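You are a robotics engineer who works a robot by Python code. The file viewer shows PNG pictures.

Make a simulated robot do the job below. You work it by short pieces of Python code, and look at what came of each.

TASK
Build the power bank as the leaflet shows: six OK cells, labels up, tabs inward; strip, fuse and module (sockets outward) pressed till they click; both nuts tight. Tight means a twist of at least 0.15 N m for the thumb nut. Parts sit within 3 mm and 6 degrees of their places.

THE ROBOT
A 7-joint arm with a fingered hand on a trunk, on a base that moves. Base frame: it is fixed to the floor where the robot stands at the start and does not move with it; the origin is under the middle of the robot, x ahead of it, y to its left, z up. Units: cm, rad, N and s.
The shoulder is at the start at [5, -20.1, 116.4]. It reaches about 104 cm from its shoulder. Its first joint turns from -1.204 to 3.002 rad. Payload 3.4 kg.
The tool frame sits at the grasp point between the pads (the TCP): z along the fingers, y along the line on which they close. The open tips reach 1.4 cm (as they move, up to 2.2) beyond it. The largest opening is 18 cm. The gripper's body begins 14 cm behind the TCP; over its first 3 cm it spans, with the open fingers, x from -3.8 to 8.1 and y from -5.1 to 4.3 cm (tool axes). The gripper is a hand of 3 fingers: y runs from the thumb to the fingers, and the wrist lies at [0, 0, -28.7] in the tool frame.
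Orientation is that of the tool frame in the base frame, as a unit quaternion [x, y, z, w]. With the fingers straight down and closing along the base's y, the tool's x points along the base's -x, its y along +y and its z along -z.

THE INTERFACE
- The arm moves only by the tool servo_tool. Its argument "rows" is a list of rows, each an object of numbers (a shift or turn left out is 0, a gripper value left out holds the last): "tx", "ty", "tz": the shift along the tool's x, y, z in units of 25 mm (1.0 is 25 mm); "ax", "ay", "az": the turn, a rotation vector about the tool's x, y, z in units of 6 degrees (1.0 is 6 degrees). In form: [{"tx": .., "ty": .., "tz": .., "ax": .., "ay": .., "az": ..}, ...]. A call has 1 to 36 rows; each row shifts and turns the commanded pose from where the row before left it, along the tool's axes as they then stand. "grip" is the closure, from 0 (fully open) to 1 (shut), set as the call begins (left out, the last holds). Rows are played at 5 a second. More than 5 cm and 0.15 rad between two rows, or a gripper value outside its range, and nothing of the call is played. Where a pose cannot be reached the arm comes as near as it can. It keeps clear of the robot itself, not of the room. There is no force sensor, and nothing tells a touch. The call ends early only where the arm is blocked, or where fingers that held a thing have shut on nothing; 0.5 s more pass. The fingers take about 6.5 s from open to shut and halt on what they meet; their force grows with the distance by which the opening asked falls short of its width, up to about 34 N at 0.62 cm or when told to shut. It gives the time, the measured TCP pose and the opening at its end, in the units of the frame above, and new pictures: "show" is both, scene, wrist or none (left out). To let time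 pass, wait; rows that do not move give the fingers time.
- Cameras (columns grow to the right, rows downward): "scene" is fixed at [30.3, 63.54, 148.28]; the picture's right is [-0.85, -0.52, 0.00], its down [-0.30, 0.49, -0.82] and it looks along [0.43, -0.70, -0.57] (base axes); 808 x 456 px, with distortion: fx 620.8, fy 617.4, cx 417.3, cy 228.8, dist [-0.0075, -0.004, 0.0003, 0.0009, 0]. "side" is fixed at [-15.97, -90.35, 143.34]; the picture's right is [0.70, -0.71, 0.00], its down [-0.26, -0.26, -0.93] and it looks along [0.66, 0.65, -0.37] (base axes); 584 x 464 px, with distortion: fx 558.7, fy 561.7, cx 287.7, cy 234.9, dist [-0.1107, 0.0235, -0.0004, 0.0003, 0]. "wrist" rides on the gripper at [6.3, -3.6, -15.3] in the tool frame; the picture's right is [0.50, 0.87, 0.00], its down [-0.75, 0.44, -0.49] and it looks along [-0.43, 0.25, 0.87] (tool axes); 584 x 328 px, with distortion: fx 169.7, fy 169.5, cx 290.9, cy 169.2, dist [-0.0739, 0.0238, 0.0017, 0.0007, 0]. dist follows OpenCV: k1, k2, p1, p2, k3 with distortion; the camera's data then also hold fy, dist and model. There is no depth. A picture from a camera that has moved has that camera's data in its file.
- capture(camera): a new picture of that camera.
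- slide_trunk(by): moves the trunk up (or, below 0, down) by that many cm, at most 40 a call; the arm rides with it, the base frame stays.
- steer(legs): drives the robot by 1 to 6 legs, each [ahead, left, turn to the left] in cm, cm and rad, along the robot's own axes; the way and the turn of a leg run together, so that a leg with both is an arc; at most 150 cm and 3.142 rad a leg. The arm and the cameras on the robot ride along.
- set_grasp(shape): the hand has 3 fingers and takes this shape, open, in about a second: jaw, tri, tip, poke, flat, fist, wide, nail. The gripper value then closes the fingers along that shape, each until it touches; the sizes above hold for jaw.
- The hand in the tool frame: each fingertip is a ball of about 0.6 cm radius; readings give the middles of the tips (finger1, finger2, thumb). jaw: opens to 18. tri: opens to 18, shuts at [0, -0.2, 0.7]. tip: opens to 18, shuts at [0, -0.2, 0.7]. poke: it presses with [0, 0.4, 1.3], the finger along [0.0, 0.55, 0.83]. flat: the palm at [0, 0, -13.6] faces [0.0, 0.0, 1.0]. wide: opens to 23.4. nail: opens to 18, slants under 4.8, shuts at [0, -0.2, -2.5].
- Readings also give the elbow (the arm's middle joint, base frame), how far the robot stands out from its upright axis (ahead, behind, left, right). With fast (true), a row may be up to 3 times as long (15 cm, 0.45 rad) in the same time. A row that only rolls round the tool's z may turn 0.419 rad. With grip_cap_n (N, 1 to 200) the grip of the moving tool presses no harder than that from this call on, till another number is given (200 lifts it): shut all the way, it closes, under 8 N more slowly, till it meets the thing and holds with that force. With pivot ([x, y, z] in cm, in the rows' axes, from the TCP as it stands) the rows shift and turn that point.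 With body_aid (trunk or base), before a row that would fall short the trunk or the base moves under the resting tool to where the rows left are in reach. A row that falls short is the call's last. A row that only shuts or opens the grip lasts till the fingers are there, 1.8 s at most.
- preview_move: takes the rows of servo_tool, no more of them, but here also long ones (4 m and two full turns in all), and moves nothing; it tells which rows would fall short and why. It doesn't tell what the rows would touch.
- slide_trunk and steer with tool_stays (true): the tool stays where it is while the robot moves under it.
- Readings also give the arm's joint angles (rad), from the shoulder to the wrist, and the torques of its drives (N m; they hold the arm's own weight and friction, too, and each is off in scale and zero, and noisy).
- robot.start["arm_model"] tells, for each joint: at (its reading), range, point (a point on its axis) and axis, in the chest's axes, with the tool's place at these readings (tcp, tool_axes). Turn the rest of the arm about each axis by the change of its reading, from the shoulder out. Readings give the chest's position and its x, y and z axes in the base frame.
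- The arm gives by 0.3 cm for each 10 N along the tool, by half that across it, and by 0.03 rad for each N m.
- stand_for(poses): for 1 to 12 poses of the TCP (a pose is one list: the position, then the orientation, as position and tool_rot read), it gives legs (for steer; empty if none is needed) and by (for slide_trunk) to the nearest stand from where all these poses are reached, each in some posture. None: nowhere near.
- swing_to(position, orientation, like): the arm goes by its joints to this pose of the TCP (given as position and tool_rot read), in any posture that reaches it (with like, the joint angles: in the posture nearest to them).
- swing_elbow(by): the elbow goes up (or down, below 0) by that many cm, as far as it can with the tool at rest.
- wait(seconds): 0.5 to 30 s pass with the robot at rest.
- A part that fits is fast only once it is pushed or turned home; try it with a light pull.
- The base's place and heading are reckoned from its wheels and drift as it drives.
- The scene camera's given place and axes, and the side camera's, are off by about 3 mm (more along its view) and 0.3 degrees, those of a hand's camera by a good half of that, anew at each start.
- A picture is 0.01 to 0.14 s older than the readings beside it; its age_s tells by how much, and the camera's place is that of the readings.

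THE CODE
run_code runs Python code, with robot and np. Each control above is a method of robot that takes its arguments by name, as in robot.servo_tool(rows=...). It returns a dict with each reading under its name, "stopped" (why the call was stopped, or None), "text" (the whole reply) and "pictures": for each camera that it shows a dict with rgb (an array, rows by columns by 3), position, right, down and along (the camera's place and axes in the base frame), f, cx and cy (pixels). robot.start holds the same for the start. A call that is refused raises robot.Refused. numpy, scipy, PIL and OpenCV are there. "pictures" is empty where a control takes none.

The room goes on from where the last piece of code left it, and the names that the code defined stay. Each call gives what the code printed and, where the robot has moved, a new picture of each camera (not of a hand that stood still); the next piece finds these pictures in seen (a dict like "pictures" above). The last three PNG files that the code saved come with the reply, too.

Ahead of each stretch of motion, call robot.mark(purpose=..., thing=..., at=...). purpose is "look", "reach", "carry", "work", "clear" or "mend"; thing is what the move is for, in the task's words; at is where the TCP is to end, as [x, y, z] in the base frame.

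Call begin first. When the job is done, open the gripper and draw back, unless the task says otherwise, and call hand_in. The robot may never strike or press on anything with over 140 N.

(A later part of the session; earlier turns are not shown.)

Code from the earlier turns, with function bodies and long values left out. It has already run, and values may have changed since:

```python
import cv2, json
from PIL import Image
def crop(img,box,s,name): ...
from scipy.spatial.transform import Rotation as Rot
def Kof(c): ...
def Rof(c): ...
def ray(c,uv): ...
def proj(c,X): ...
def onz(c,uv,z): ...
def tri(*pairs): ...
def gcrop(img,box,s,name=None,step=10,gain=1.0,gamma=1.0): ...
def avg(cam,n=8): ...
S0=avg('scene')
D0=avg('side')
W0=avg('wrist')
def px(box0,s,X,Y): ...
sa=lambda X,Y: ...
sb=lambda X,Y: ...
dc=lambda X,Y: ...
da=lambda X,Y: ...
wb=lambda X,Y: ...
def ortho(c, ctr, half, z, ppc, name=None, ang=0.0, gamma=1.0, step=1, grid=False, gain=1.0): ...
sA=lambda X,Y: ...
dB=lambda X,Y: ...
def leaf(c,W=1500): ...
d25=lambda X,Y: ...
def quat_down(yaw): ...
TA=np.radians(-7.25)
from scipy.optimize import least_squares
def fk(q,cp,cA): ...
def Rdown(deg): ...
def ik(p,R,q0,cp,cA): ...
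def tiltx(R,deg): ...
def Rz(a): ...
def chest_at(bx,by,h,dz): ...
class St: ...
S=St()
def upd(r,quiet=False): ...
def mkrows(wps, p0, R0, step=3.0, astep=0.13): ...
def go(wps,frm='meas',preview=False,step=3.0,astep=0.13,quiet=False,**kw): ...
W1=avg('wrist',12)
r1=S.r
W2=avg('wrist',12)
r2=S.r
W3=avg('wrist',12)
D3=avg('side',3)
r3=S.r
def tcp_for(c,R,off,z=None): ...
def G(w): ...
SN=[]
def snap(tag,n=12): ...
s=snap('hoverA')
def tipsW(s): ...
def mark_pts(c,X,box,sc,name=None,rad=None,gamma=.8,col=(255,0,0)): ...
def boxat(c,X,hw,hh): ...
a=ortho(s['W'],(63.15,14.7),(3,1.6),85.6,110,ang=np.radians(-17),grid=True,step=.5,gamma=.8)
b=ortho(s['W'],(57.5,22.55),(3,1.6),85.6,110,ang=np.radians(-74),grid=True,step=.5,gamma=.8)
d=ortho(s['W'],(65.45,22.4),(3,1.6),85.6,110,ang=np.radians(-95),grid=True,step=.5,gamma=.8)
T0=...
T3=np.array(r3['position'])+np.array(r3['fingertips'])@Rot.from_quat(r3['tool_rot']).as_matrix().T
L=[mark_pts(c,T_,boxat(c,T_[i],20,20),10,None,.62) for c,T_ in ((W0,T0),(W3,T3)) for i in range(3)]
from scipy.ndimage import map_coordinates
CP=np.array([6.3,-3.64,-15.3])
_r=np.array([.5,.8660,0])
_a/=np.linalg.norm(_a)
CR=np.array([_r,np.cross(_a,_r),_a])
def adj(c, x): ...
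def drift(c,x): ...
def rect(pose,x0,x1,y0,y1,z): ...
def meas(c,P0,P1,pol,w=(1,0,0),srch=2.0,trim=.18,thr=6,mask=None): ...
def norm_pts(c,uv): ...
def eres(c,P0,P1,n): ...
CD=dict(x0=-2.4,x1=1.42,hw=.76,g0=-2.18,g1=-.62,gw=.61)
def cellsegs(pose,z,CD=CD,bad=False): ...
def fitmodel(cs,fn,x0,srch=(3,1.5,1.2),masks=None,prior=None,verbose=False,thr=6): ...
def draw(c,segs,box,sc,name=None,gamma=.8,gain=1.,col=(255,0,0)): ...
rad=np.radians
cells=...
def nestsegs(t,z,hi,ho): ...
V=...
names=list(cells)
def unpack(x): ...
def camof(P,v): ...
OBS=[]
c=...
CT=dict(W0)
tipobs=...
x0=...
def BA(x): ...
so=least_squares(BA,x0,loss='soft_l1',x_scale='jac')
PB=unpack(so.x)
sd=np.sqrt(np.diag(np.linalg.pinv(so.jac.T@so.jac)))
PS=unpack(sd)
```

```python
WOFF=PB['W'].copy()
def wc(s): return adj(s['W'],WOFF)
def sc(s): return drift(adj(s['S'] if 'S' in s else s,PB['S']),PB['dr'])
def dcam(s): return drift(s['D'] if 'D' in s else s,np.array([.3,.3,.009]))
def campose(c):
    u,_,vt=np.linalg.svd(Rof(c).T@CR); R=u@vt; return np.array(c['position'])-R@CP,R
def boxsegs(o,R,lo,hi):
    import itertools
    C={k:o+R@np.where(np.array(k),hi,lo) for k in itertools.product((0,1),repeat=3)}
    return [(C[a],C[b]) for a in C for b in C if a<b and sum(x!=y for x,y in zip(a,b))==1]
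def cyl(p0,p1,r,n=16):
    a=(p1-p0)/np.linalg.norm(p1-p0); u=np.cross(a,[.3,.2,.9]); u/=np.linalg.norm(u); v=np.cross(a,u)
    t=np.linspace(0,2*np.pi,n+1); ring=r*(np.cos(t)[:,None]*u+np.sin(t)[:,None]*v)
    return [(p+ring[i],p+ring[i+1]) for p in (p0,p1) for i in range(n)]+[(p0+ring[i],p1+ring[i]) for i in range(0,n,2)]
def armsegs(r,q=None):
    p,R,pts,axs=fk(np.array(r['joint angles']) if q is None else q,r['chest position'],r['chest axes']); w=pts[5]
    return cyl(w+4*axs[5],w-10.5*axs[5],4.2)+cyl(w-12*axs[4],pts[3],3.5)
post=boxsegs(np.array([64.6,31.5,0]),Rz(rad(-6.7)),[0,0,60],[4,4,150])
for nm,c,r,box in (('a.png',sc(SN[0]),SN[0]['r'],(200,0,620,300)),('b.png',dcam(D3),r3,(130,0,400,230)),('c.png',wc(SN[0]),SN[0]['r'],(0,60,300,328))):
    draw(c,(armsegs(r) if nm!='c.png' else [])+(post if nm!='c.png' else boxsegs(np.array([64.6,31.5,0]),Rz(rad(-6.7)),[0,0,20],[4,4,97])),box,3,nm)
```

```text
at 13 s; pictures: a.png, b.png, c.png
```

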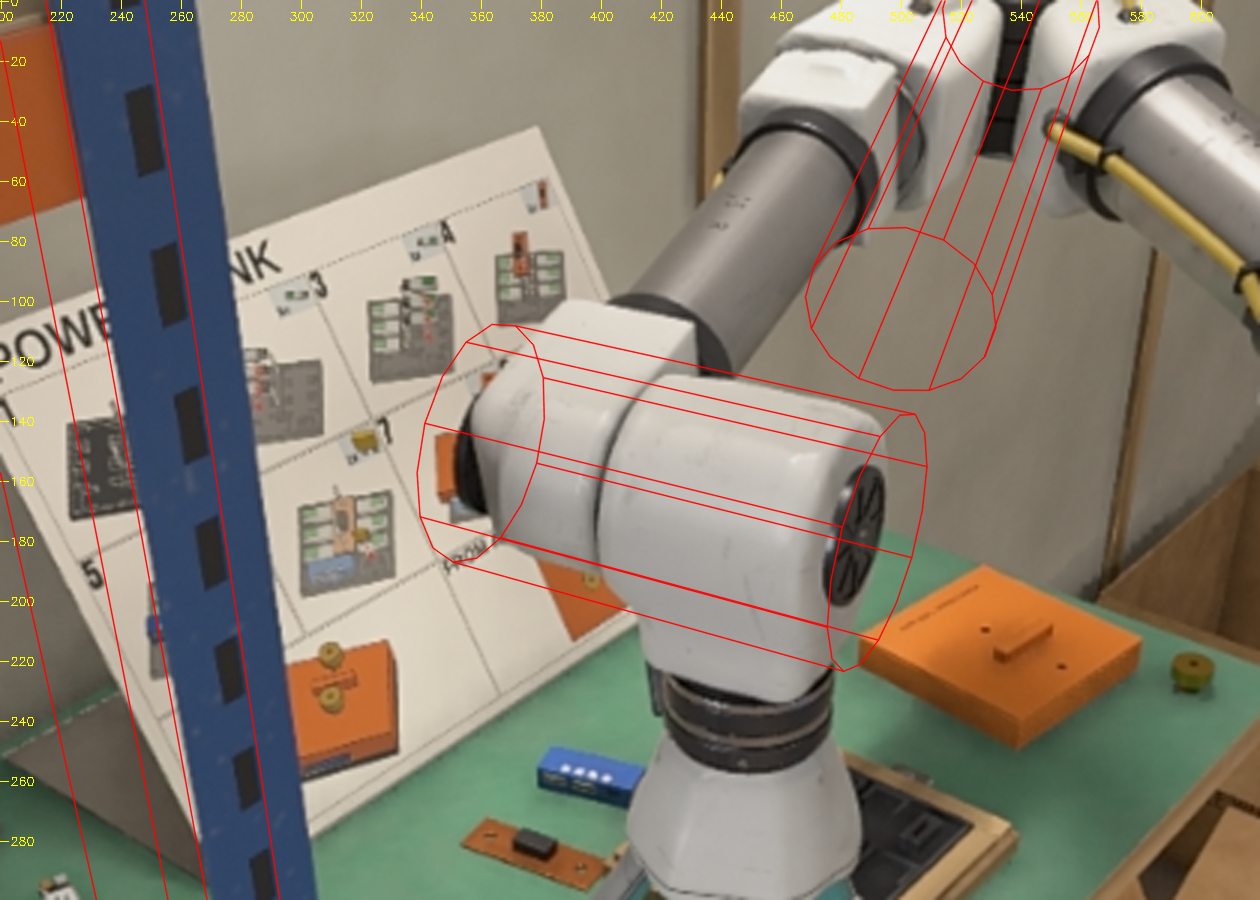

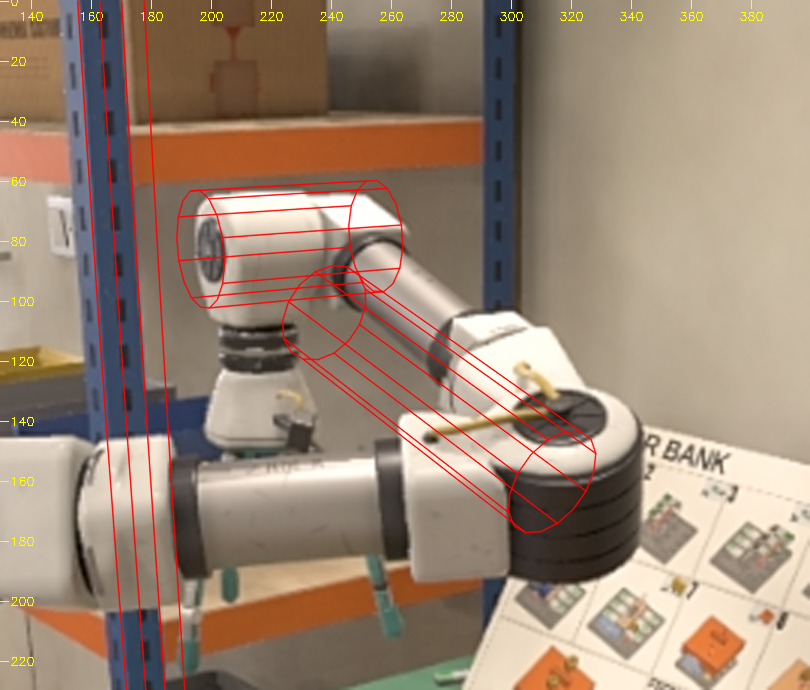

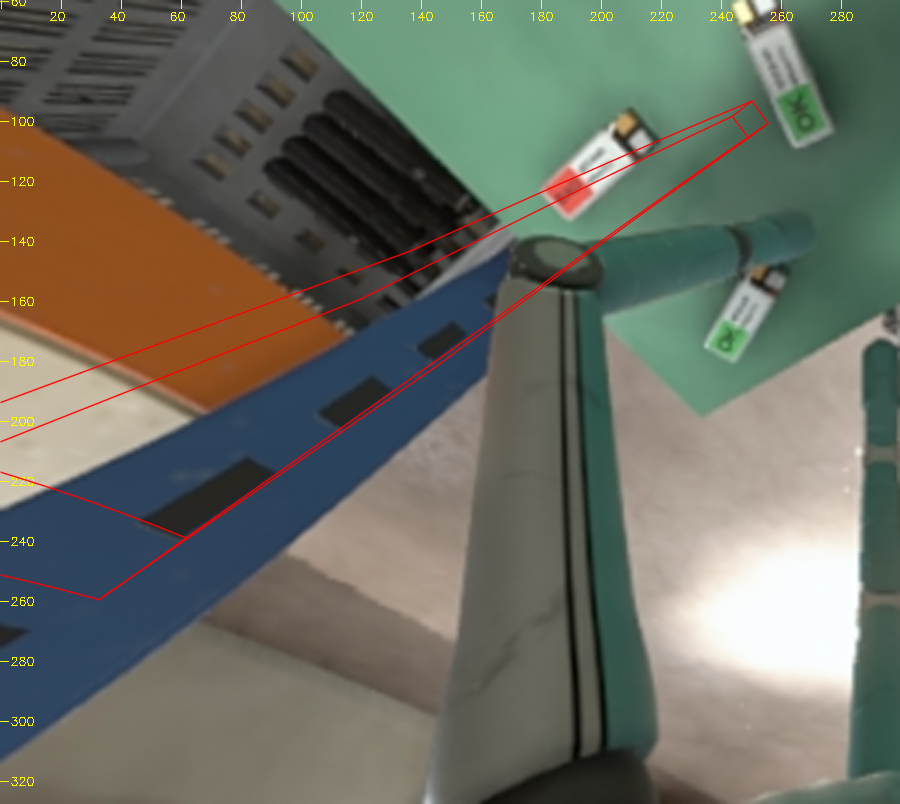

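```python
def upd(r,quiet=False):
    S.r=r; c=robot.capture(camera='wrist')['pictures']['wrist']; S.p,S.R=campose(c)
    e={k:v for k,v in r.items() if k not in('pictures','arm_model')}; e['pc']=S.p.copy(); e['Rc']=S.R.copy(); S.log.append(e)
    pf=fk(np.array(r['joint angles']),r['chest position'],r['chest axes'])[0]
    if not quiet:
        print('t',r['time_s'],'p',S.p.round(2),'read-p',(r['position']-S.p).round(2),'fk-p',(pf-S.p).round(2),'yaw',round(np.degrees(np.arctan2(S.R[1,0],S.R[0,0]))%360,1),'z',S.R[:,2].round(3),'w',r['grip_width'],'stopped',r['stopped'])
        print('   tips',r['fingertips'],'\n   q',r['joint angles'],'tau',r['joint torques'])
        ex=[k for k in r if k not in robot.start and k!='pictures']
        if ex: print('   ',{k:r[k] for k in ex})
    return r
upd(S.r)
cA=PB['cells']['A']
R=Rdown(np.degrees(cA[2])); p=tcp_for(cA,R,(0.4,-.46),87.9)
robot.mark(purpose='reach',thing='first OK cell',at=[float(p[0]),float(p[1]),86.5])
go([(p+[0,-1.5,.8],R),(p,R)],step=1.5,grip=G(4.2))
s=snap('hoverA2')
def fmask(s,rr=.95):
    m=np.zeros((328,584),np.uint8); c=adj(CT,WOFF)
    for t in np.array(s['r']['fingertips']):
        for X in fingerpts(t):
            u=proj(c,X); cv2.circle(m,(int(round(u[0])),int(round(u[1]))),int(rr*170/((X-c['position'])@c['along'])+1.5),1,-1)
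    return m
def fingerpts(t):
    r=np.hypot(t[0],t[1]); d=np.array([t[0],t[1],0])/r
    K=[t,d*(r+1.7+(3.1-r)*.2)+[0,0,t[2]-2.8],d*(6+(r-3.1)*.35)+[0,0,-6.8],d*3.3+[0,0,-13]]
    return np.concatenate([np.linspace(K[i],K[i+1],12) for i in range(3)])
def findcell(s,x0,z,show=None,srch=(3,1.5,1.2)):
    c=wc(s); x=fitmodel(c,lambda x:cellsegs(x,z,CDW),x0,srch=srch,masks=[fmask(s)],verbose=True)
    if show:
        box=boxat(c,[x[0],x[1],z],60,50); im=draw(c,cellsegs(x,z,CDW),box,8)
        m=cv2.resize(fmask(s)[box[1]:box[3],box[0]:box[2]],None,fx=8,fy=8,interpolation=cv2.INTER_NEAREST)
        cv2.drawContours(im,cv2.findContours(m,cv2.RETR_LIST,cv2.CHAIN_APPROX_NONE)[0],-1,(0,0,255),1); Image.fromarray(im).save(show)
    print('cell',x[:2].round(2),round(np.degrees(x[2]),1),'in tool',(s['R'].T@(np.r_[x[:2],z]-s['p'])).round(2))
    return x
CDW=dict(CD,x1=1.37,hw=.775,x0=-2.425,g1=-.64)
cA=findcell(s,cA,85.89,'a.png'); findcell(s,PB['cells']['B'],85.89)
```

```text
t 13.1 p [56.09 16.46 89.58] read-p [-0.    0.07 -0.16] fk-p [-0.31  0.24  0.15] yaw 289.9 z [ 0.003 -0.002 -1.   ] w 4.96 stopped None
   tips [[2.74, 1.59, 0.71], [-2.73, 1.55, 0.65], [-0.01, -3.09, 0.7]] 
   q [-0.569, 1.887, 0.627, 2.325, -1.442, 1.363, 1.311] tau [12.53, 10.77, 7.26, -0.12, 0.61, -0.03, -0.09]
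    {"joints allow a turn about the tool's z of": [1.745, -4.189]}
t 14.9 p [57.   23.05 87.64] read-p [0.17 0.01 0.12] fk-p [-0.12  0.11  0.24] yaw 286.1 z [-0.007 -0.002 -1.   ] w 4.17 stopped None
   tips [[2.34, 1.33, 0.69], [-2.25, 1.31, 0.72], [-0.02, -2.71, 0.71]] 
   q [-0.724, 2.14, 0.675, 2.189, -1.377, 1.178, 1.419] tau [16.4, 7.08, 7.93, -0.32, 0.53, -0.17, -0.05]
    {"joints allow a turn about the tool's z of": [1.571, -4.363]}
   rows 6 err [ 0.02  0.08 -0.26] [-0.13  0.39  0.04]
n [[14, 0, 14, 2, 3]] med 0.19
cell [57.78 22.65] -73.6 in tool [ 0.59 -0.65  1.75]
n [[22, 8, 4, 7, 6]] med 0.18
cell [62.97 14.92] -17.7 in tool [ 9.46 -3.5   1.73]
at 15 s; pictures: scene, wrist, side, a.png
```

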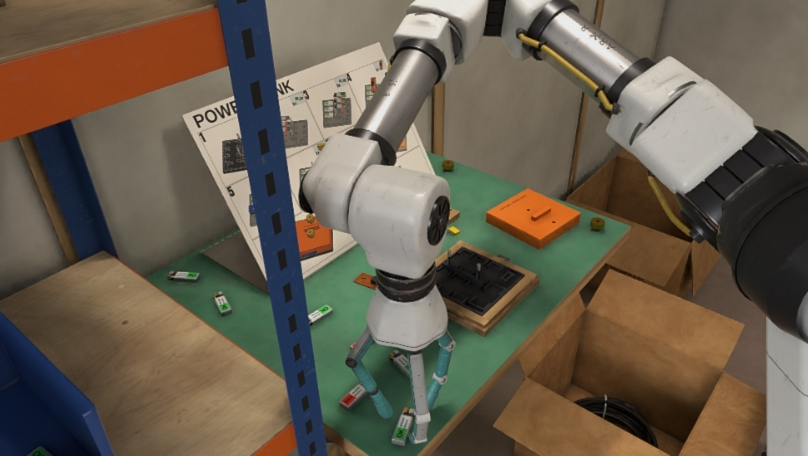

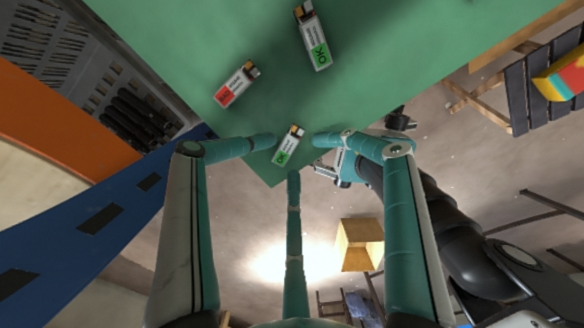

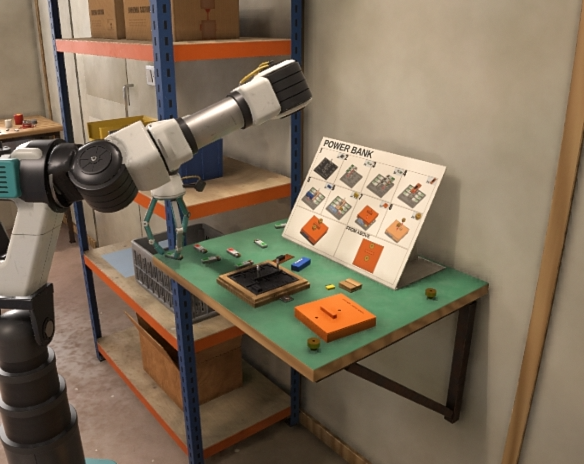

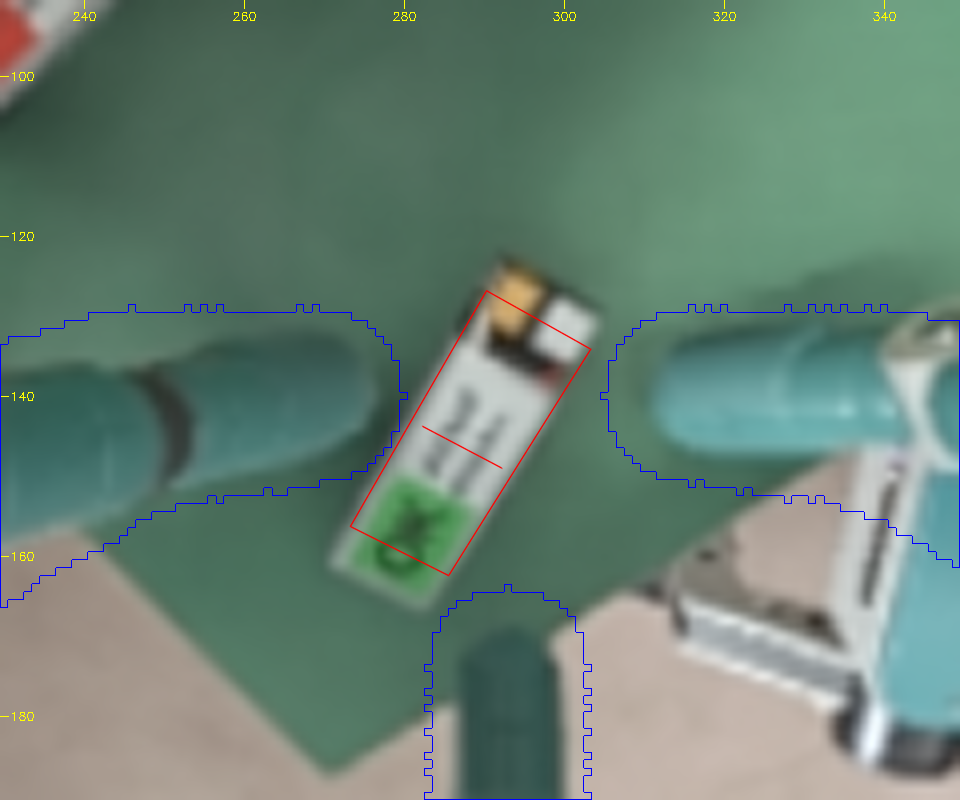

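```python
def coarse(c,fn,x0,rng=(1,1,.15),st=(.1,.1,.05),mask=None,d=.12):
    best=(-1e9,None); x0=np.array(x0,float)
    gx,gy=np.meshgrid(np.arange(-rng[0],rng[0]+1e-6,st[0]),np.arange(-rng[1],rng[1]+1e-6,st[1])); D=np.c_[gx.ravel(),gy.ravel(),np.zeros(gx.size)]
    for a in np.arange(-rng[2],rng[2]+1e-6,st[2]):
        x=x0.copy(); x[2]+=a; sco=np.zeros(len(D))
        for P0_,P1_,pol,w in fn(x):
            key='g%s'%(w,)
            if key not in c: c[key]=c['rgb'].astype(np.float32)@np.array(w,np.float32)
            X=P0_+np.linspace(.15,.85,6)[:,None]*(P1_-P0_); t=(P1_-P0_)/np.linalg.norm(P1_-P0_); n=np.array([-t[1],t[0],0])*d
            ui=proj(c,D[:,None]+X+n).astype(np.float32); uo=proj(c,D[:,None]+X-n).astype(np.float32)
            v=pol*(cv2.remap(c[key],ui[...,0],ui[...,1],1)-cv2.remap(c[key],uo[...,0],uo[...,1],1))
            if mask is not None: v=v*(1-cv2.remap(mask,ui[...,0],ui[...,1],0))
            sco+=np.tanh(v/50).sum(1)
        i=sco.argmax()
        if sco[i]>best[0]: x[:2]+=D[i,:2]; best=(sco[i],x)
    return best[1]
def findcell(s,x0,z,show=None,rng=(1,1,.15),c=None,quiet=False):
    m=fmask(s) if c is None else None
    c=wc(s) if c is None else c; fn=lambda x:cellsegs(x,z,CDW)
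    x=fitmodel(c,fn,coarse(c,fn,x0,rng,mask=m),srch=(1.5,1.2),masks=[m],verbose=not quiet)
    if show: draw(c,fn(x),boxat(c,[x[0],x[1],z],45,40),8,show)
    if not quiet: print('cell',x[:2].round(2),round(np.degrees(x[2]),1),'in tool',(s['R'].T@(np.r_[x[:2],z]-s['p'])).round(2))
    return x
for z in (85.6,85.9):
  print(z)
  for q in (SN[0],SN[1]):
    print([findcell(q,PB['cells'][k],z,quiet=True).round(2) for k in 'AB'])
  print([findcell(None,PB['cells'][k],z,quiet=True,c=sc(SN[0] if k=='A' else S0)).round(2) for k in 'AB'])
cA=findcell(s,cA,85.85,'a.png')
mark_pts(sc(s),tipsW(s),boxat(s['S'],s['p'],50,40),8,'b.png',.62)
```

```text
85.6
[array([57.46, 22.91, -1.27]), array([63.11, 14.92, -0.34])]
[array([57.48, 23.45, -1.29]), array([62.98, 14.84, -0.31])]
[array([57.6 , 22.53, -1.31]), array([63.22, 14.68, -0.3 ])]
85.9
[array([57.53, 22.72, -1.28]), array([63.06, 14.86, -0.32])]
[array([57.57, 23.36, -1.28]), array([62.97, 14.92, -0.31])]
[array([57.48, 22.72, -1.31]), array([63.07, 14.92, -0.3 ])]
n [[13, 6, 14, 5, 4]] med 0.17
cell [57.55 23.37] -73.6 in tool [-0.16 -0.63  1.79]
at 15 s; pictures: a.png, b.png
```

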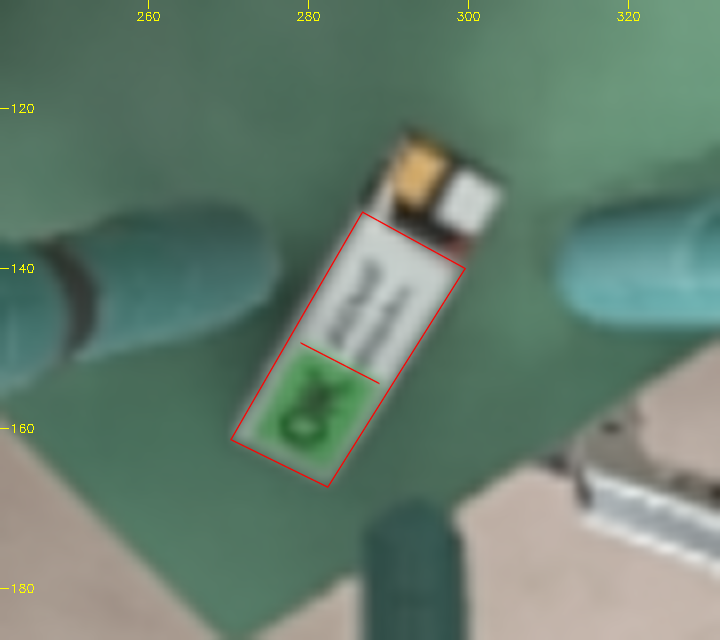

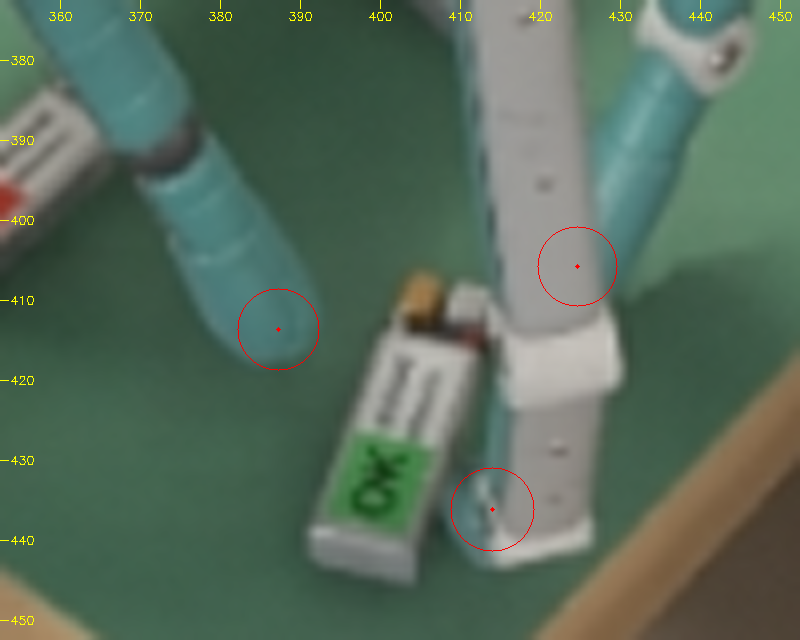

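```python
s=snap('hoverA3'); cA=findcell(s,cA,85.88)
R=Rdown(np.degrees(cA[2])); p=tcp_for(cA,R,(0.35,-.46),86.55)
go([(p,R)],step=.6)
s=snap('atA'); cA2=findcell(s,cA,85.88,'a.png'); findcell(s,PB['cells']['B'],85.88)
mark_pts(sc(s),tipsW(s),boxat(s['S'],s['p'],50,40),8,'b.png',.62)
```

```text
n [[13, 6, 14, 5, 4]] med 0.17
cell [57.56 23.36] -73.5 in tool [-0.15 -0.64  1.76]
t 16.1 p [56.9  23.63 86.7 ] read-p [ 0.18  0.04 -0.05] fk-p [-0.14  0.02  0.16] yaw 286.6 z [ 0.001  0.005 -1.   ] w 4.17 stopped None
   tips [[2.34, 1.33, 0.69], [-2.25, 1.31, 0.72], [-0.02, -2.71, 0.71]] 
   q [-0.764, 2.152, 0.693, 2.189, -1.408, 1.159, 1.436] tau [15.88, 7.43, 7.79, -0.26, 0.54, -0.2, 0.05]
    {"joints allow a turn about the tool's z of": [1.571, -4.363]}
   rows 3 err [-0.13  0.06  0.15] [ 0.27 -0.06  0.11]
n [[14, 6, 14, 6, 4]] med 0.12
cell [57.49 23.45] -73.0 in tool [ 0.35 -0.52  0.82]
n [[24, 9, 2, 8, 7]] med 0.16
cell [62.95 14.97] -17.5 in tool [10.03 -3.32  0.78]
at 16 s; pictures: scene, wrist, side, a.png, b.png
```

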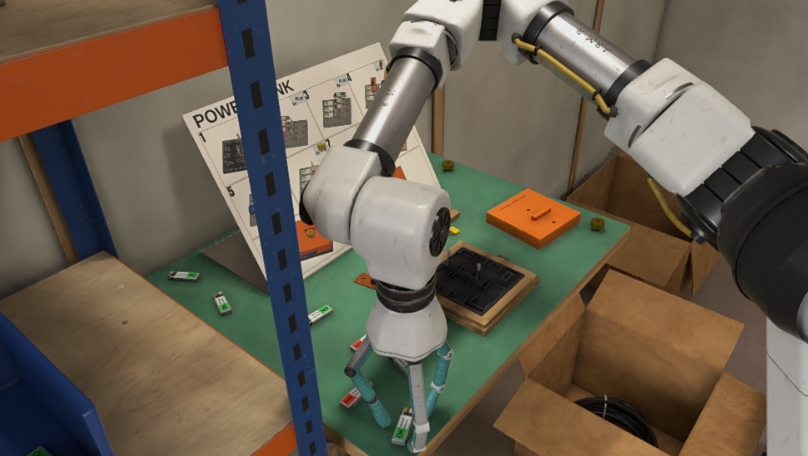

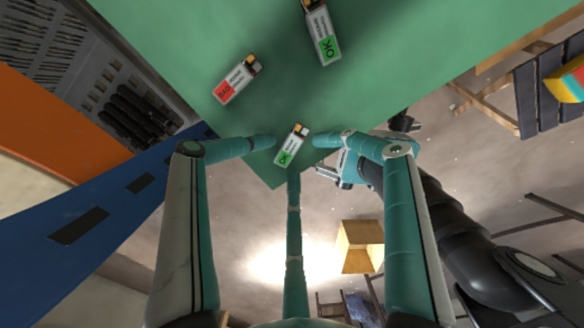

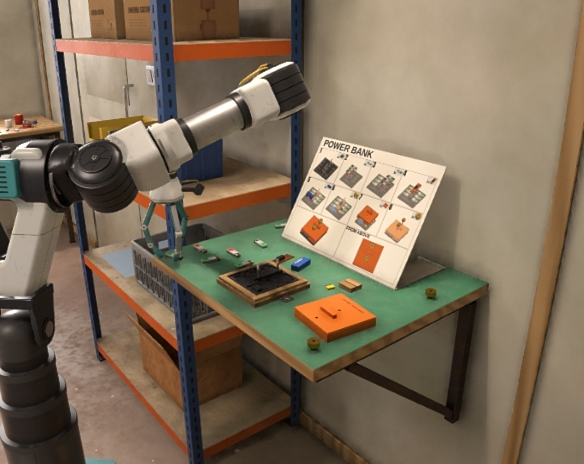

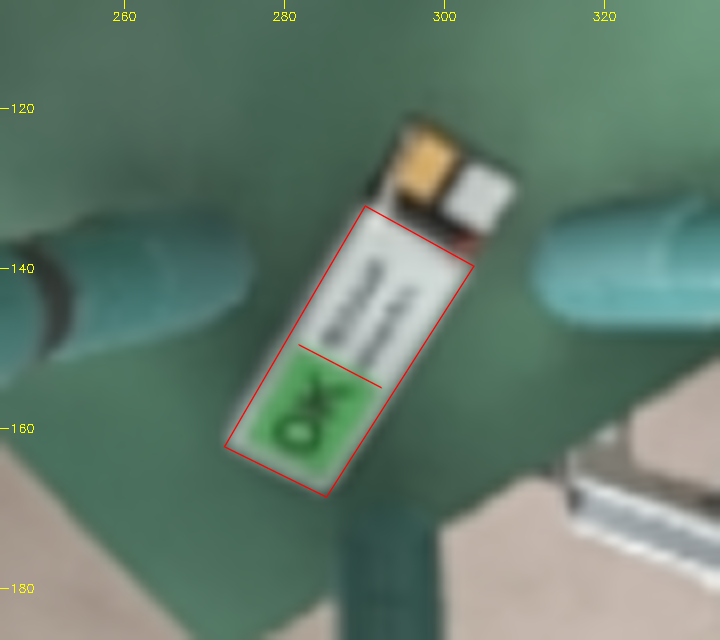

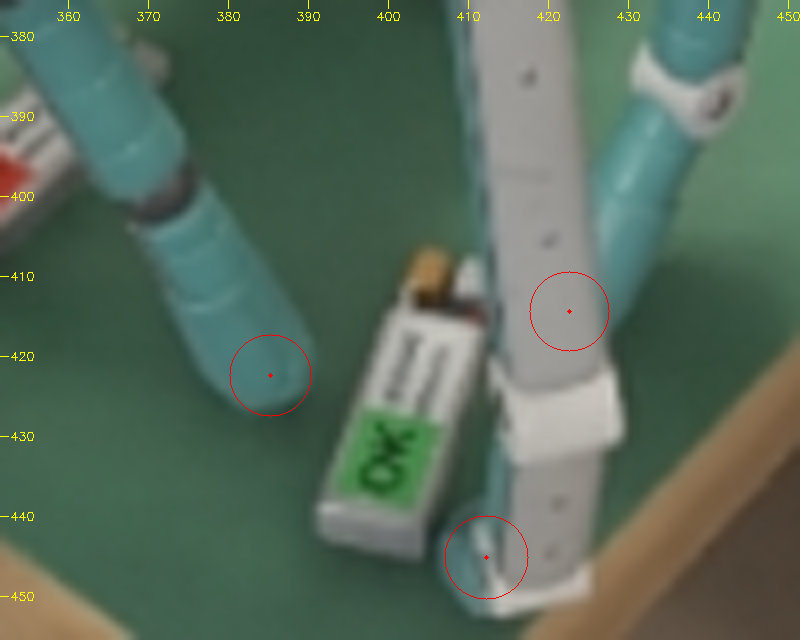

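```python
def rel(d=(0,0,0),yaw=0.,n=None,rv=None,**kw):
    Rt=Rz(rad(yaw))@S.R if rv is None else Rot.from_rotvec(rad(np.array(rv))).as_matrix()@S.R
    st=3.0 if n is None else max(np.linalg.norm(d),1e-3)/n+1e-6
    return go([(S.p+np.array(d,float),Rt,st)],**kw)
def grip(w,cap=None,n=1):
    kw={} if cap is None else dict(grip_cap_n=cap)
    return upd(robot.servo_tool(rows=[{}]*n,grip=G(w),**kw))
rel((0.04,0,-.27))
s=snap('atA2'); findcell(s,cA,85.88)
grip(0,8)
s=snap('gripA'); findcell(s,cA,85.88,'a.png')
mark_pts(sc(s),tipsW(s),boxat(s['S'],s['p'],50,40),8,'b.png',.62)
```

```text
t 16.6 p [57.02 23.6  86.41] read-p [ 0.05  0.07 -0.02] fk-p [-0.13  0.11  0.22] yaw 286.6 z [ 0.     0.004 -1.   ] w 4.17 stopped None
   tips [[2.34, 1.33, 0.69], [-2.25, 1.31, 0.72], [-0.02, -2.71, 0.71]] 
   q [-0.768, 2.154, 0.691, 2.187, -1.414, 1.154, 1.438] tau [15.8, 7.57, 7.8, -0.5, 0.52, -0.2, 0.0]
    {"joints allow a turn about the tool's z of": [1.571, -4.363]}
   rows 1 err [ 0.08 -0.03 -0.02] [-0.05  0.05  0.04]
n [[14, 6, 15, 6, 4]] med 0.11
cell [57.6  23.39] -73.3 in tool [ 0.38 -0.5   0.53]
t 18.4 p [57.01 23.59 86.4 ] read-p [ 0.05  0.07 -0.01] fk-p [-0.12  0.17  0.23] yaw 286.6 z [ 0.     0.004 -1.   ] w 1.84 stopped None
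   tips [[0.76, 0.79, 0.56], [-0.69, 0.79, 0.61], [0.02, -1.61, 0.65]] 
   q [-0.768, 2.154, 0.691, 2.187, -1.414, 1.152, 1.438] tau [16.45, 6.84, 8.07, -0.42, 0.61, -0.1, -0.04]
    {"joints allow a turn about the tool's z of": [1.571, -4.363]}
n [[0, 6, 2, 6, 1]] med 0.08
cell [57.53 23.37] -73.4 in tool [ 0.37 -0.44  0.52]
at 18 s; pictures: scene, wrist, side, a.png, b.png
```

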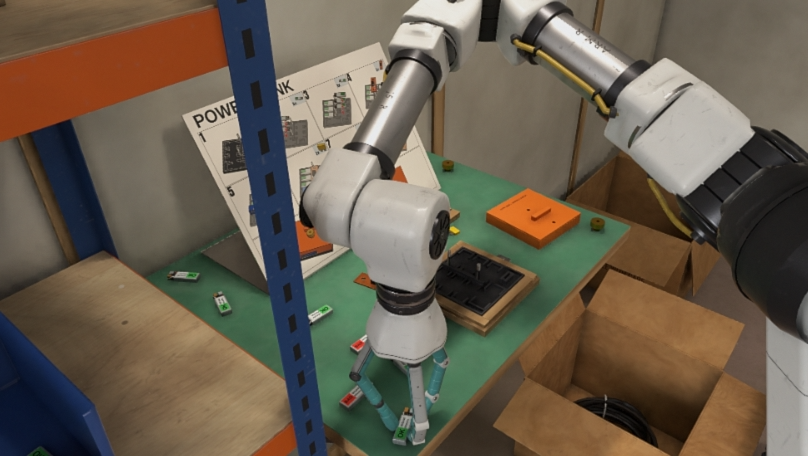

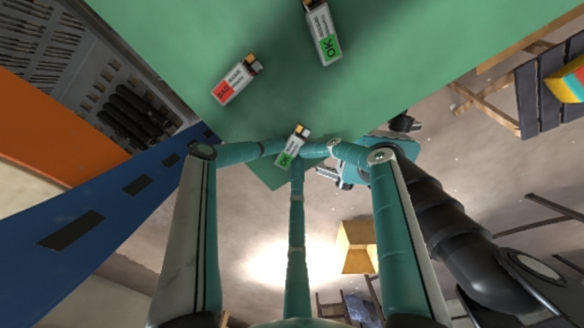

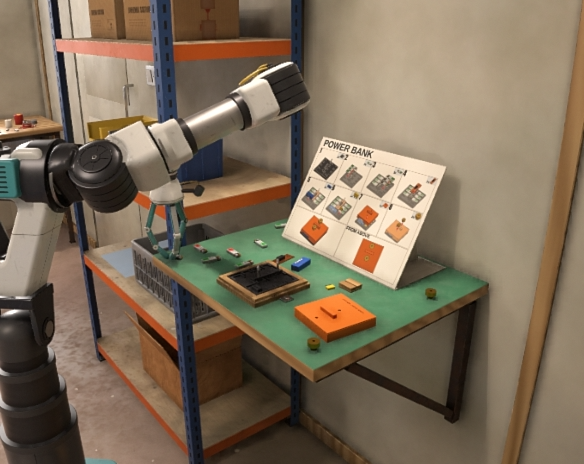

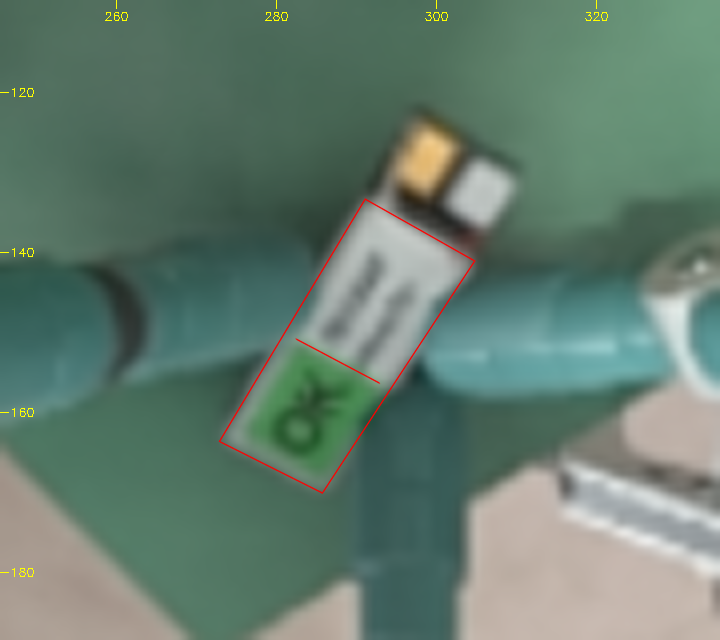

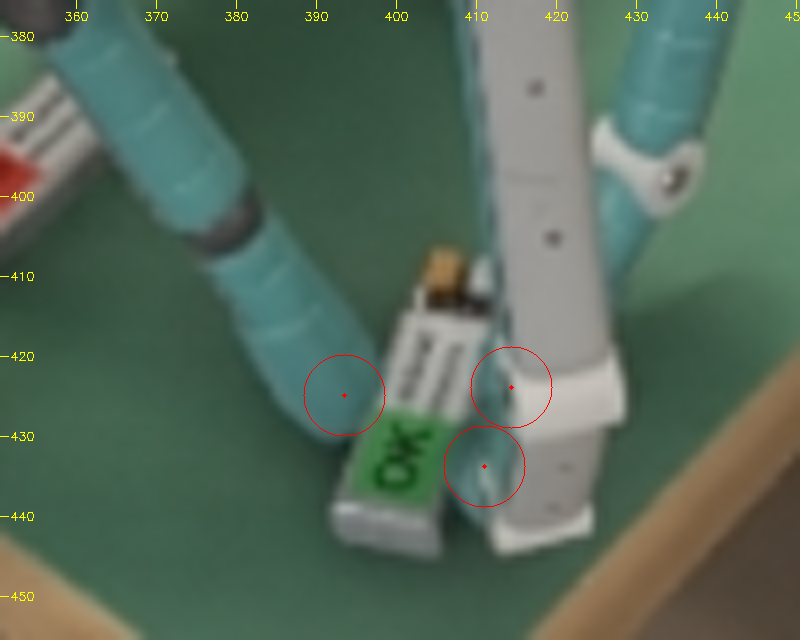

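```python
TR=np.array([63.15,-4.40,rad(-6.7)])
def T2W(x,y,z=0.,t=None):
    t=TR if t is None else t
    return Rz(t[2])@np.array([x,y,0.])+[t[0],t[1],z]
def W2T(p,t=None):
    t=TR if t is None else t
    return Rz(t[2]).T@(np.array(p,float)-[t[0],t[1],0])
ROW=[-1.24,1.56,4.36]
R=Rdown(np.degrees(TR[2])+270); p=tcp_for(T2W(ROW[0],2.9+.8),R,(.37,-.44),89.8)
robot.mark(purpose='carry',thing='first OK cell',at=[float(v) for v in tcp_for(T2W(ROW[0],2.9),R,(.37,-.44),88.3)])
go([(S.p+[0,0,1.6],None,.8),(S.p+[.5,-3,3.4],None),(p+[-.3,2,.5],R),(p,R,1.1)],step=2.6)
s=snap('hoverL1',24); findcell(s,[*(s['p']+s['R']@[.37,-.44,0])[:2],TR[2]-np.pi/2],s['p'][2]-.52)
ortho(wc(s),TR,8,87.0,60,'a.png',ang=TR[2],gamma=.7,gain=1.3,grid=True)
gcrop(s['W']['rgb'],(200,30,400,200),6,'b.png',gamma=.7)
gcrop(s['S']['rgb'],(395,220,545,340),8,'c.png',gamma=0.7)
```

```text
t 21.8 p [62.12 -0.18 89.83] read-p [-0.02  0.09 -0.02] fk-p [-0.46  0.25  0.37] yaw 263.0 z [ 0.005 -0.006 -1.   ] w 1.94 stopped None
   tips [[0.77, 0.61, 0.5], [-0.72, 0.57, 0.52], [0.08, -1.8, 0.68]] 
   q [-0.651, 1.14, 1.063, 2.258, -1.667, 1.969, 1.169] tau [3.44, 12.93, 7.52, 1.71, 0.51, -0.05, 0.05]
    {"joints allow a turn about the tool's z of": [1.745, -4.014]}
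   rows 14 err [ 0.16 -0.02  0.03] [-0.34 -0.3  -0.33]
n [[0, 5, 3, 3, 1]] med 0.07
cell [62.64 -0.63] -95.7 in tool [ 0.38 -0.57  0.53]
at 22 s; pictures: scene, wrist, side, a.png, b.png, c.png
```

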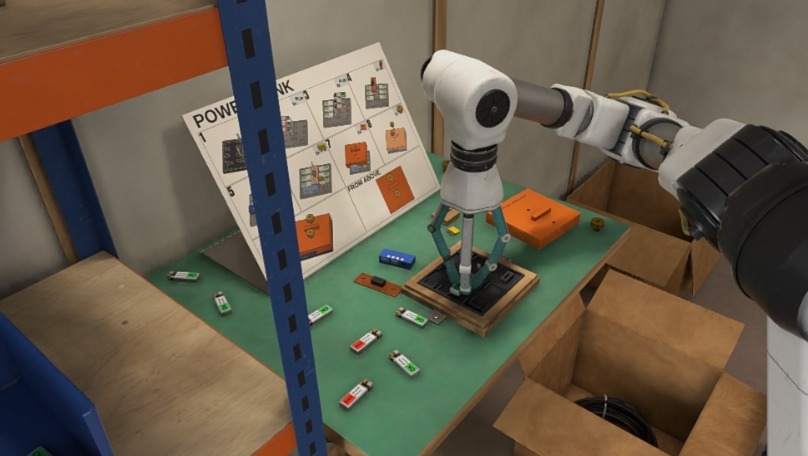

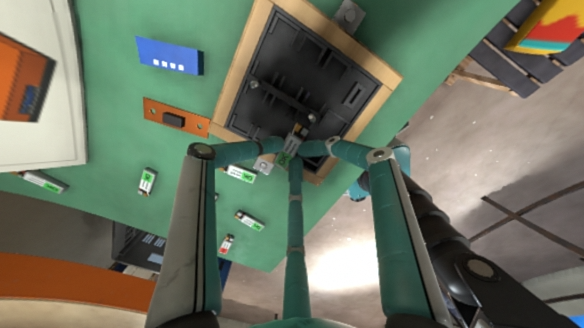

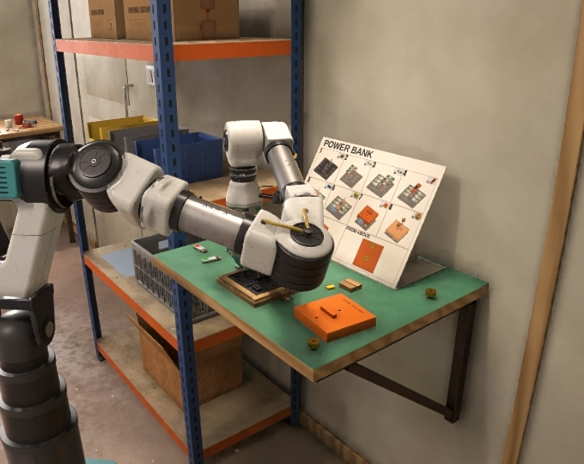

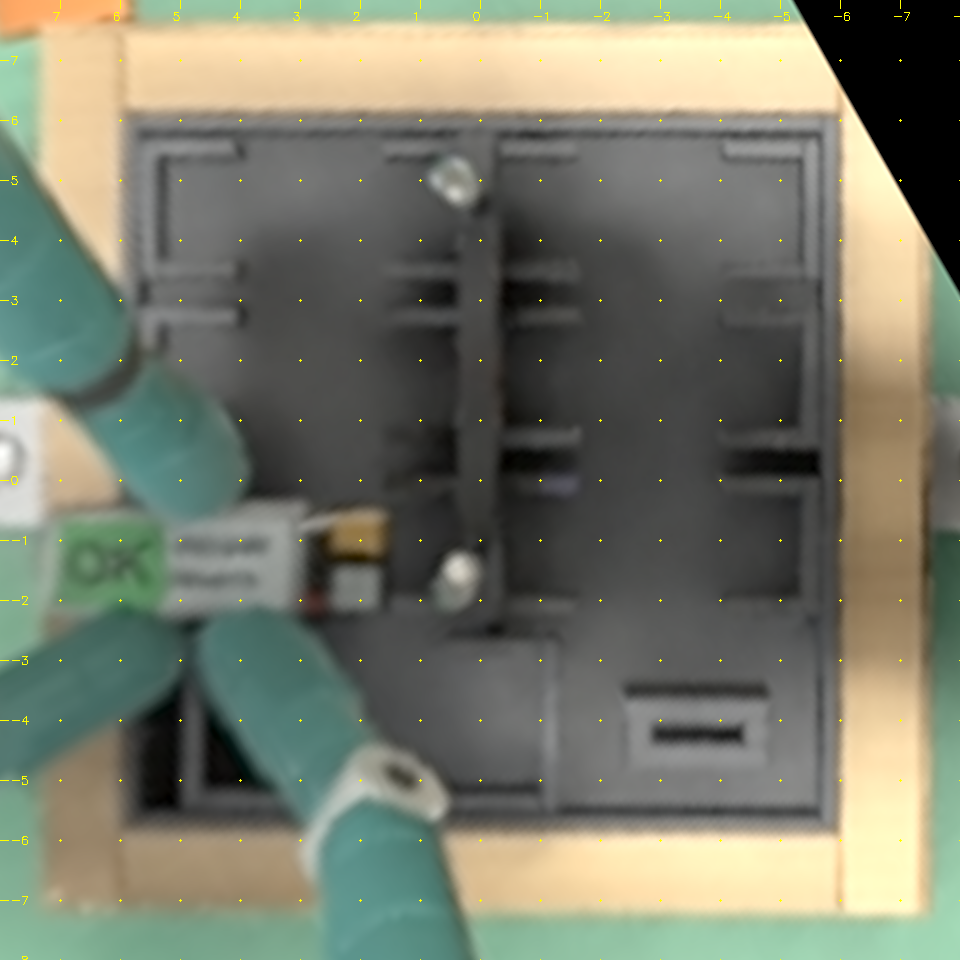

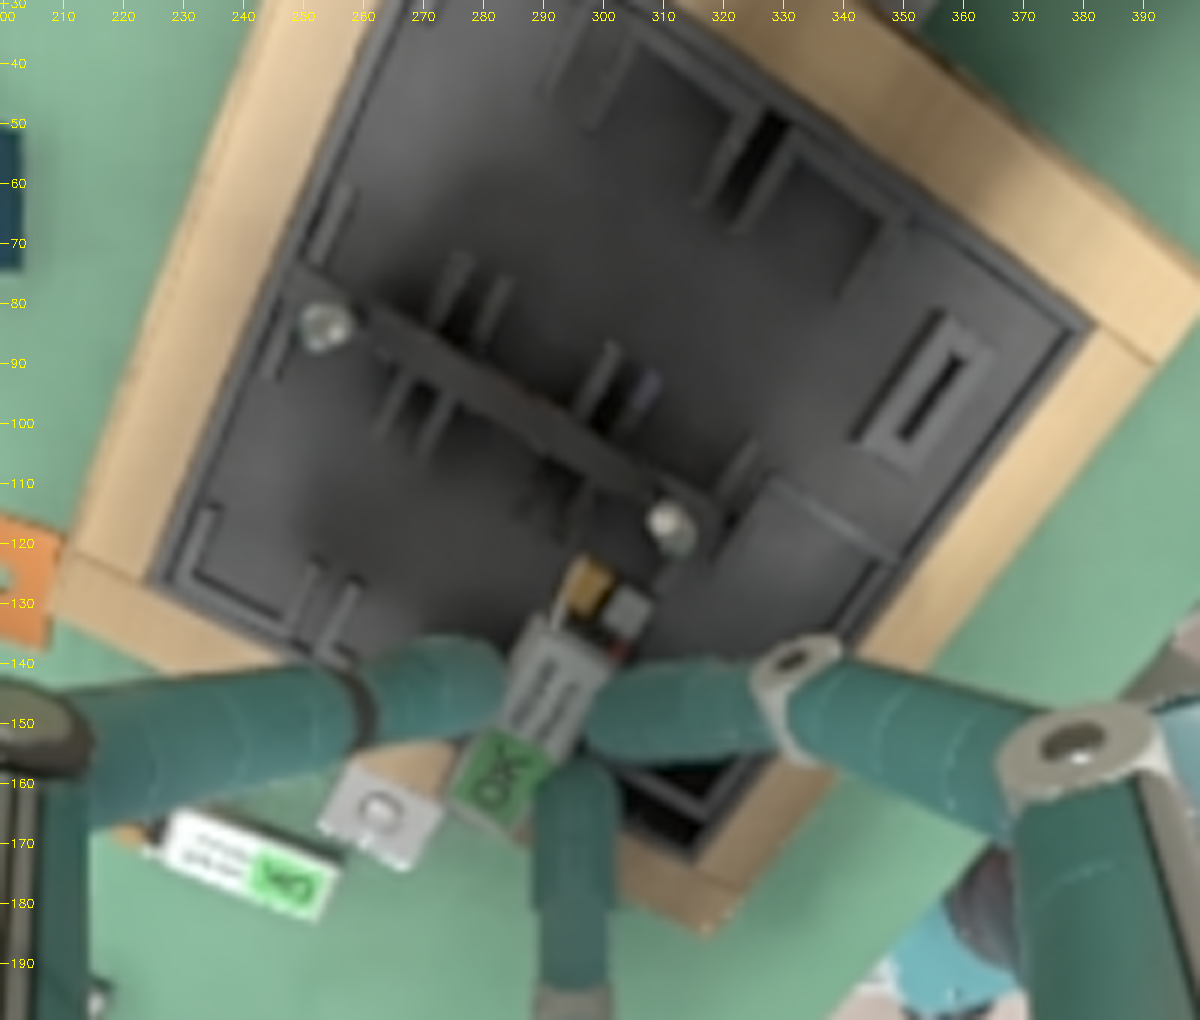

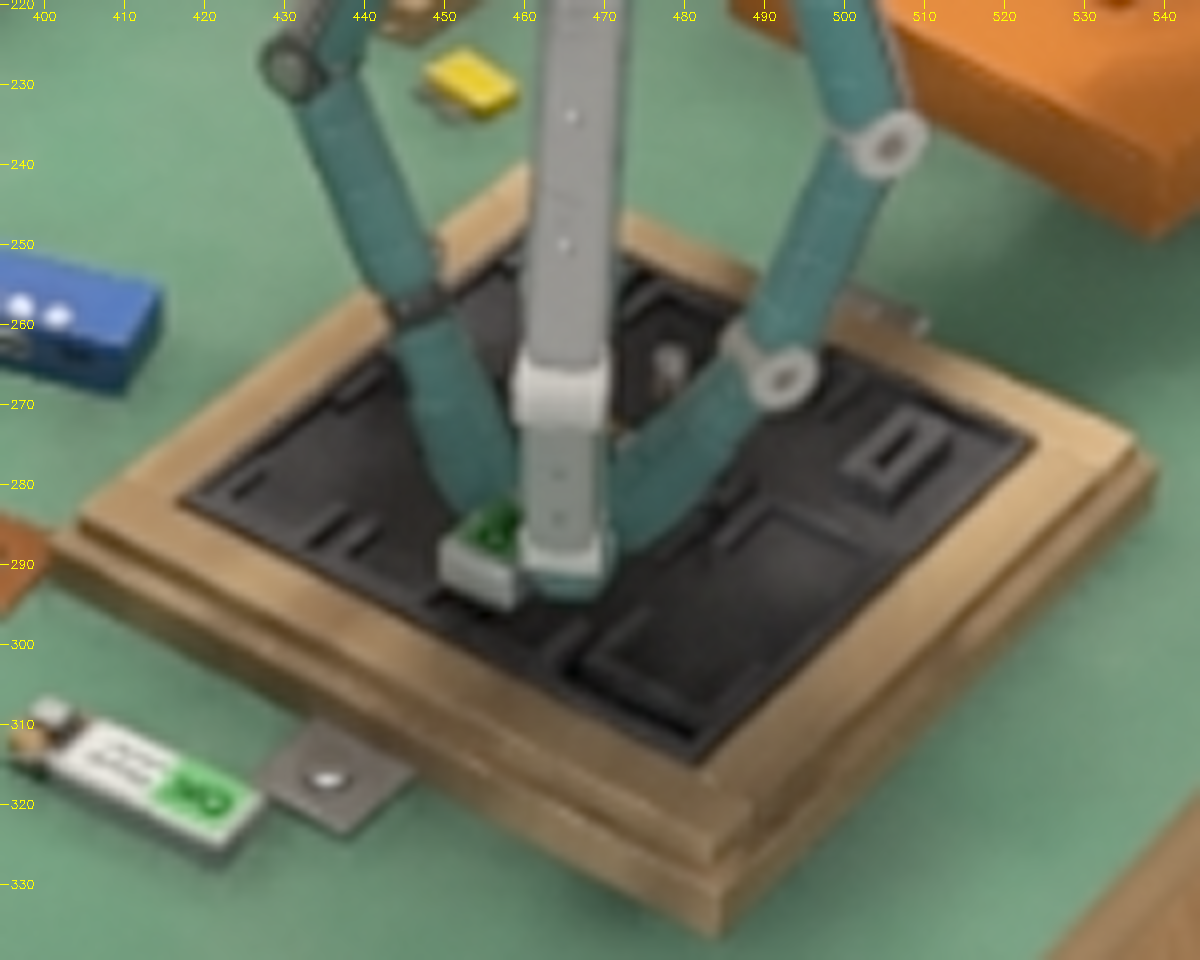

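```python
fn=lambda x:nestsegs(x,86.9,x[3],x[4])
for q in (SN[-1],):
    x=fitmodel(wc(q),fn,[*TR,6.0,7.35],masks=[fmask(q)],verbose=True); print(x.round(3))
TR=x[:3].copy(); HI,HO=x[3],x[4]; ZN=86.9
print(fitmodel(sc(S0),fn,[*TR,6.0,7.35],verbose=True).round(3))
ROW=[-1.2,1.6,4.4]; YC=2.85
def loc(s,show=None,verbose=True):
    # correct this snapshot's pose so that the nest lies at TR, ZN
    fn=lambda x:nestsegs(x,x[3],HI,HO); c=adj(s['W0'] if 'W0' in s else s['W'],WOFF)
    x=fitmodel(c,fn,[*TR,ZN],srch=(3.5,1.5,1.2),masks=[fmask(s)],verbose=verbose,prior=np.array([.5,.5,20,2]))
    if show: draw(c,fn(x),boxat(c,[*TR[:2],ZN],110,100),5,show)
    s.setdefault('W0',s['W']); d=dict(s['W0']); Rr=Rz(TR[2]-x[2])
    d['position']=Rr@(d['position']-[x[0],x[1],x[3]])+[TR[0],TR[1],ZN]; d['right'],d['down'],d['along']=Rof(d)@Rr.T
    s['W']=d; s['p'],s['R']=campose(d)
    if verbose: print('nest off',(x-[*TR,ZN]).round(3),'tcp in tray',W2T(s['p']).round(2))
    return s
loc(s)
def held(s,off,ang,zt,show=None):
    g=s['p']+s['R']@np.array([off[0],off[1],zt]); yaw=np.arctan2(s['R'][1,0],s['R'][0,0])
    x=findcell(s,[g[0],g[1],yaw+rad(ang)],g[2],show,rng=(.4,.4,.1))
    t=W2T([x[0],x[1],g[2]]); print('  in tray',t.round(2),round((np.degrees(x[2]-TR[2])+180)%360-180,1)); return t,(np.degrees(x[2]-TR[2])+180)%360-180
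def fmask(s,rr=.72):
    m=np.zeros((328,584),np.uint8); c=adj(CT,WOFF)
    for i,t in enumerate(np.array(s['r']['fingertips'])):
        for j,X in enumerate(fingerpts(t,i)):
            u=proj(c,X); cv2.circle(m,(int(round(u[0])),int(round(u[1]))),int((rr+min(j,8)*.035)*170/((X-c['position'])@c['along'])+.8),1,-1)
    return m
def fingerpts(t,i):
    b=3.3*np.array([[.866,.5,0],[-.866,.5,0],[0,-1,0]][i]); d=b/3.3; r=t@d; lat=np.array([t[0],t[1],0])-r*d
    K=[t,d*(r+1.7+(3.1-r)*.25)+[0,0,t[2]-2.7]+lat*.8,d*(6+(r-3.1)*.35)+[0,0,-6.8]+lat*.45,b+[0,0,-13]]
    return np.concatenate([np.linspace(K[i],K[i+1],12) for i in range(3)])
t,a=held(s,(.38,-.57),0,.5,'a.png')
def pocket(i,side,z=86.88): return rect([*T2W(ROW[i],side*YC)[:2],TR[2]],-.88,.88,-2.5,2.5,z)
PK=sum([pocket(i,k) for i in range(3) for k in (1,-1)],[])
draw(wc(s),PK,(200,20,400,190),6,'b.png',gamma=.6)
draw(sc(S0),PK+nestsegs(TR,ZN,HI,HO),(395,230,545,340),8,'c.png',gamma=.6)
```

```text
n [[40, 40, 3, 24, 32, 2, 6, 23]] med 0.11
[63.265 -4.416 -0.118  6.065  7.376]
n [[29, 24, 31, 25, 35, 30, 38, 31]] med 0.1
[63.211 -4.448 -0.117  6.073  7.394]
n [[40, 3, 3, 24, 31, 40, 6, 23]] med 0.12
nest off [ 0.095  0.033 -0.001  0.178] tcp in tray [-1.73  4.02 89.65]
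n [[1, 6, 6, 4, 5]] med 0.1
cell [62.62 -0.68] -93.1 in tool [ 0.38 -0.64  0.5 ]
  in tray [-1.09  3.64 89.15] -86.4
at 22 s; pictures: a.png, b.png, c.png
```

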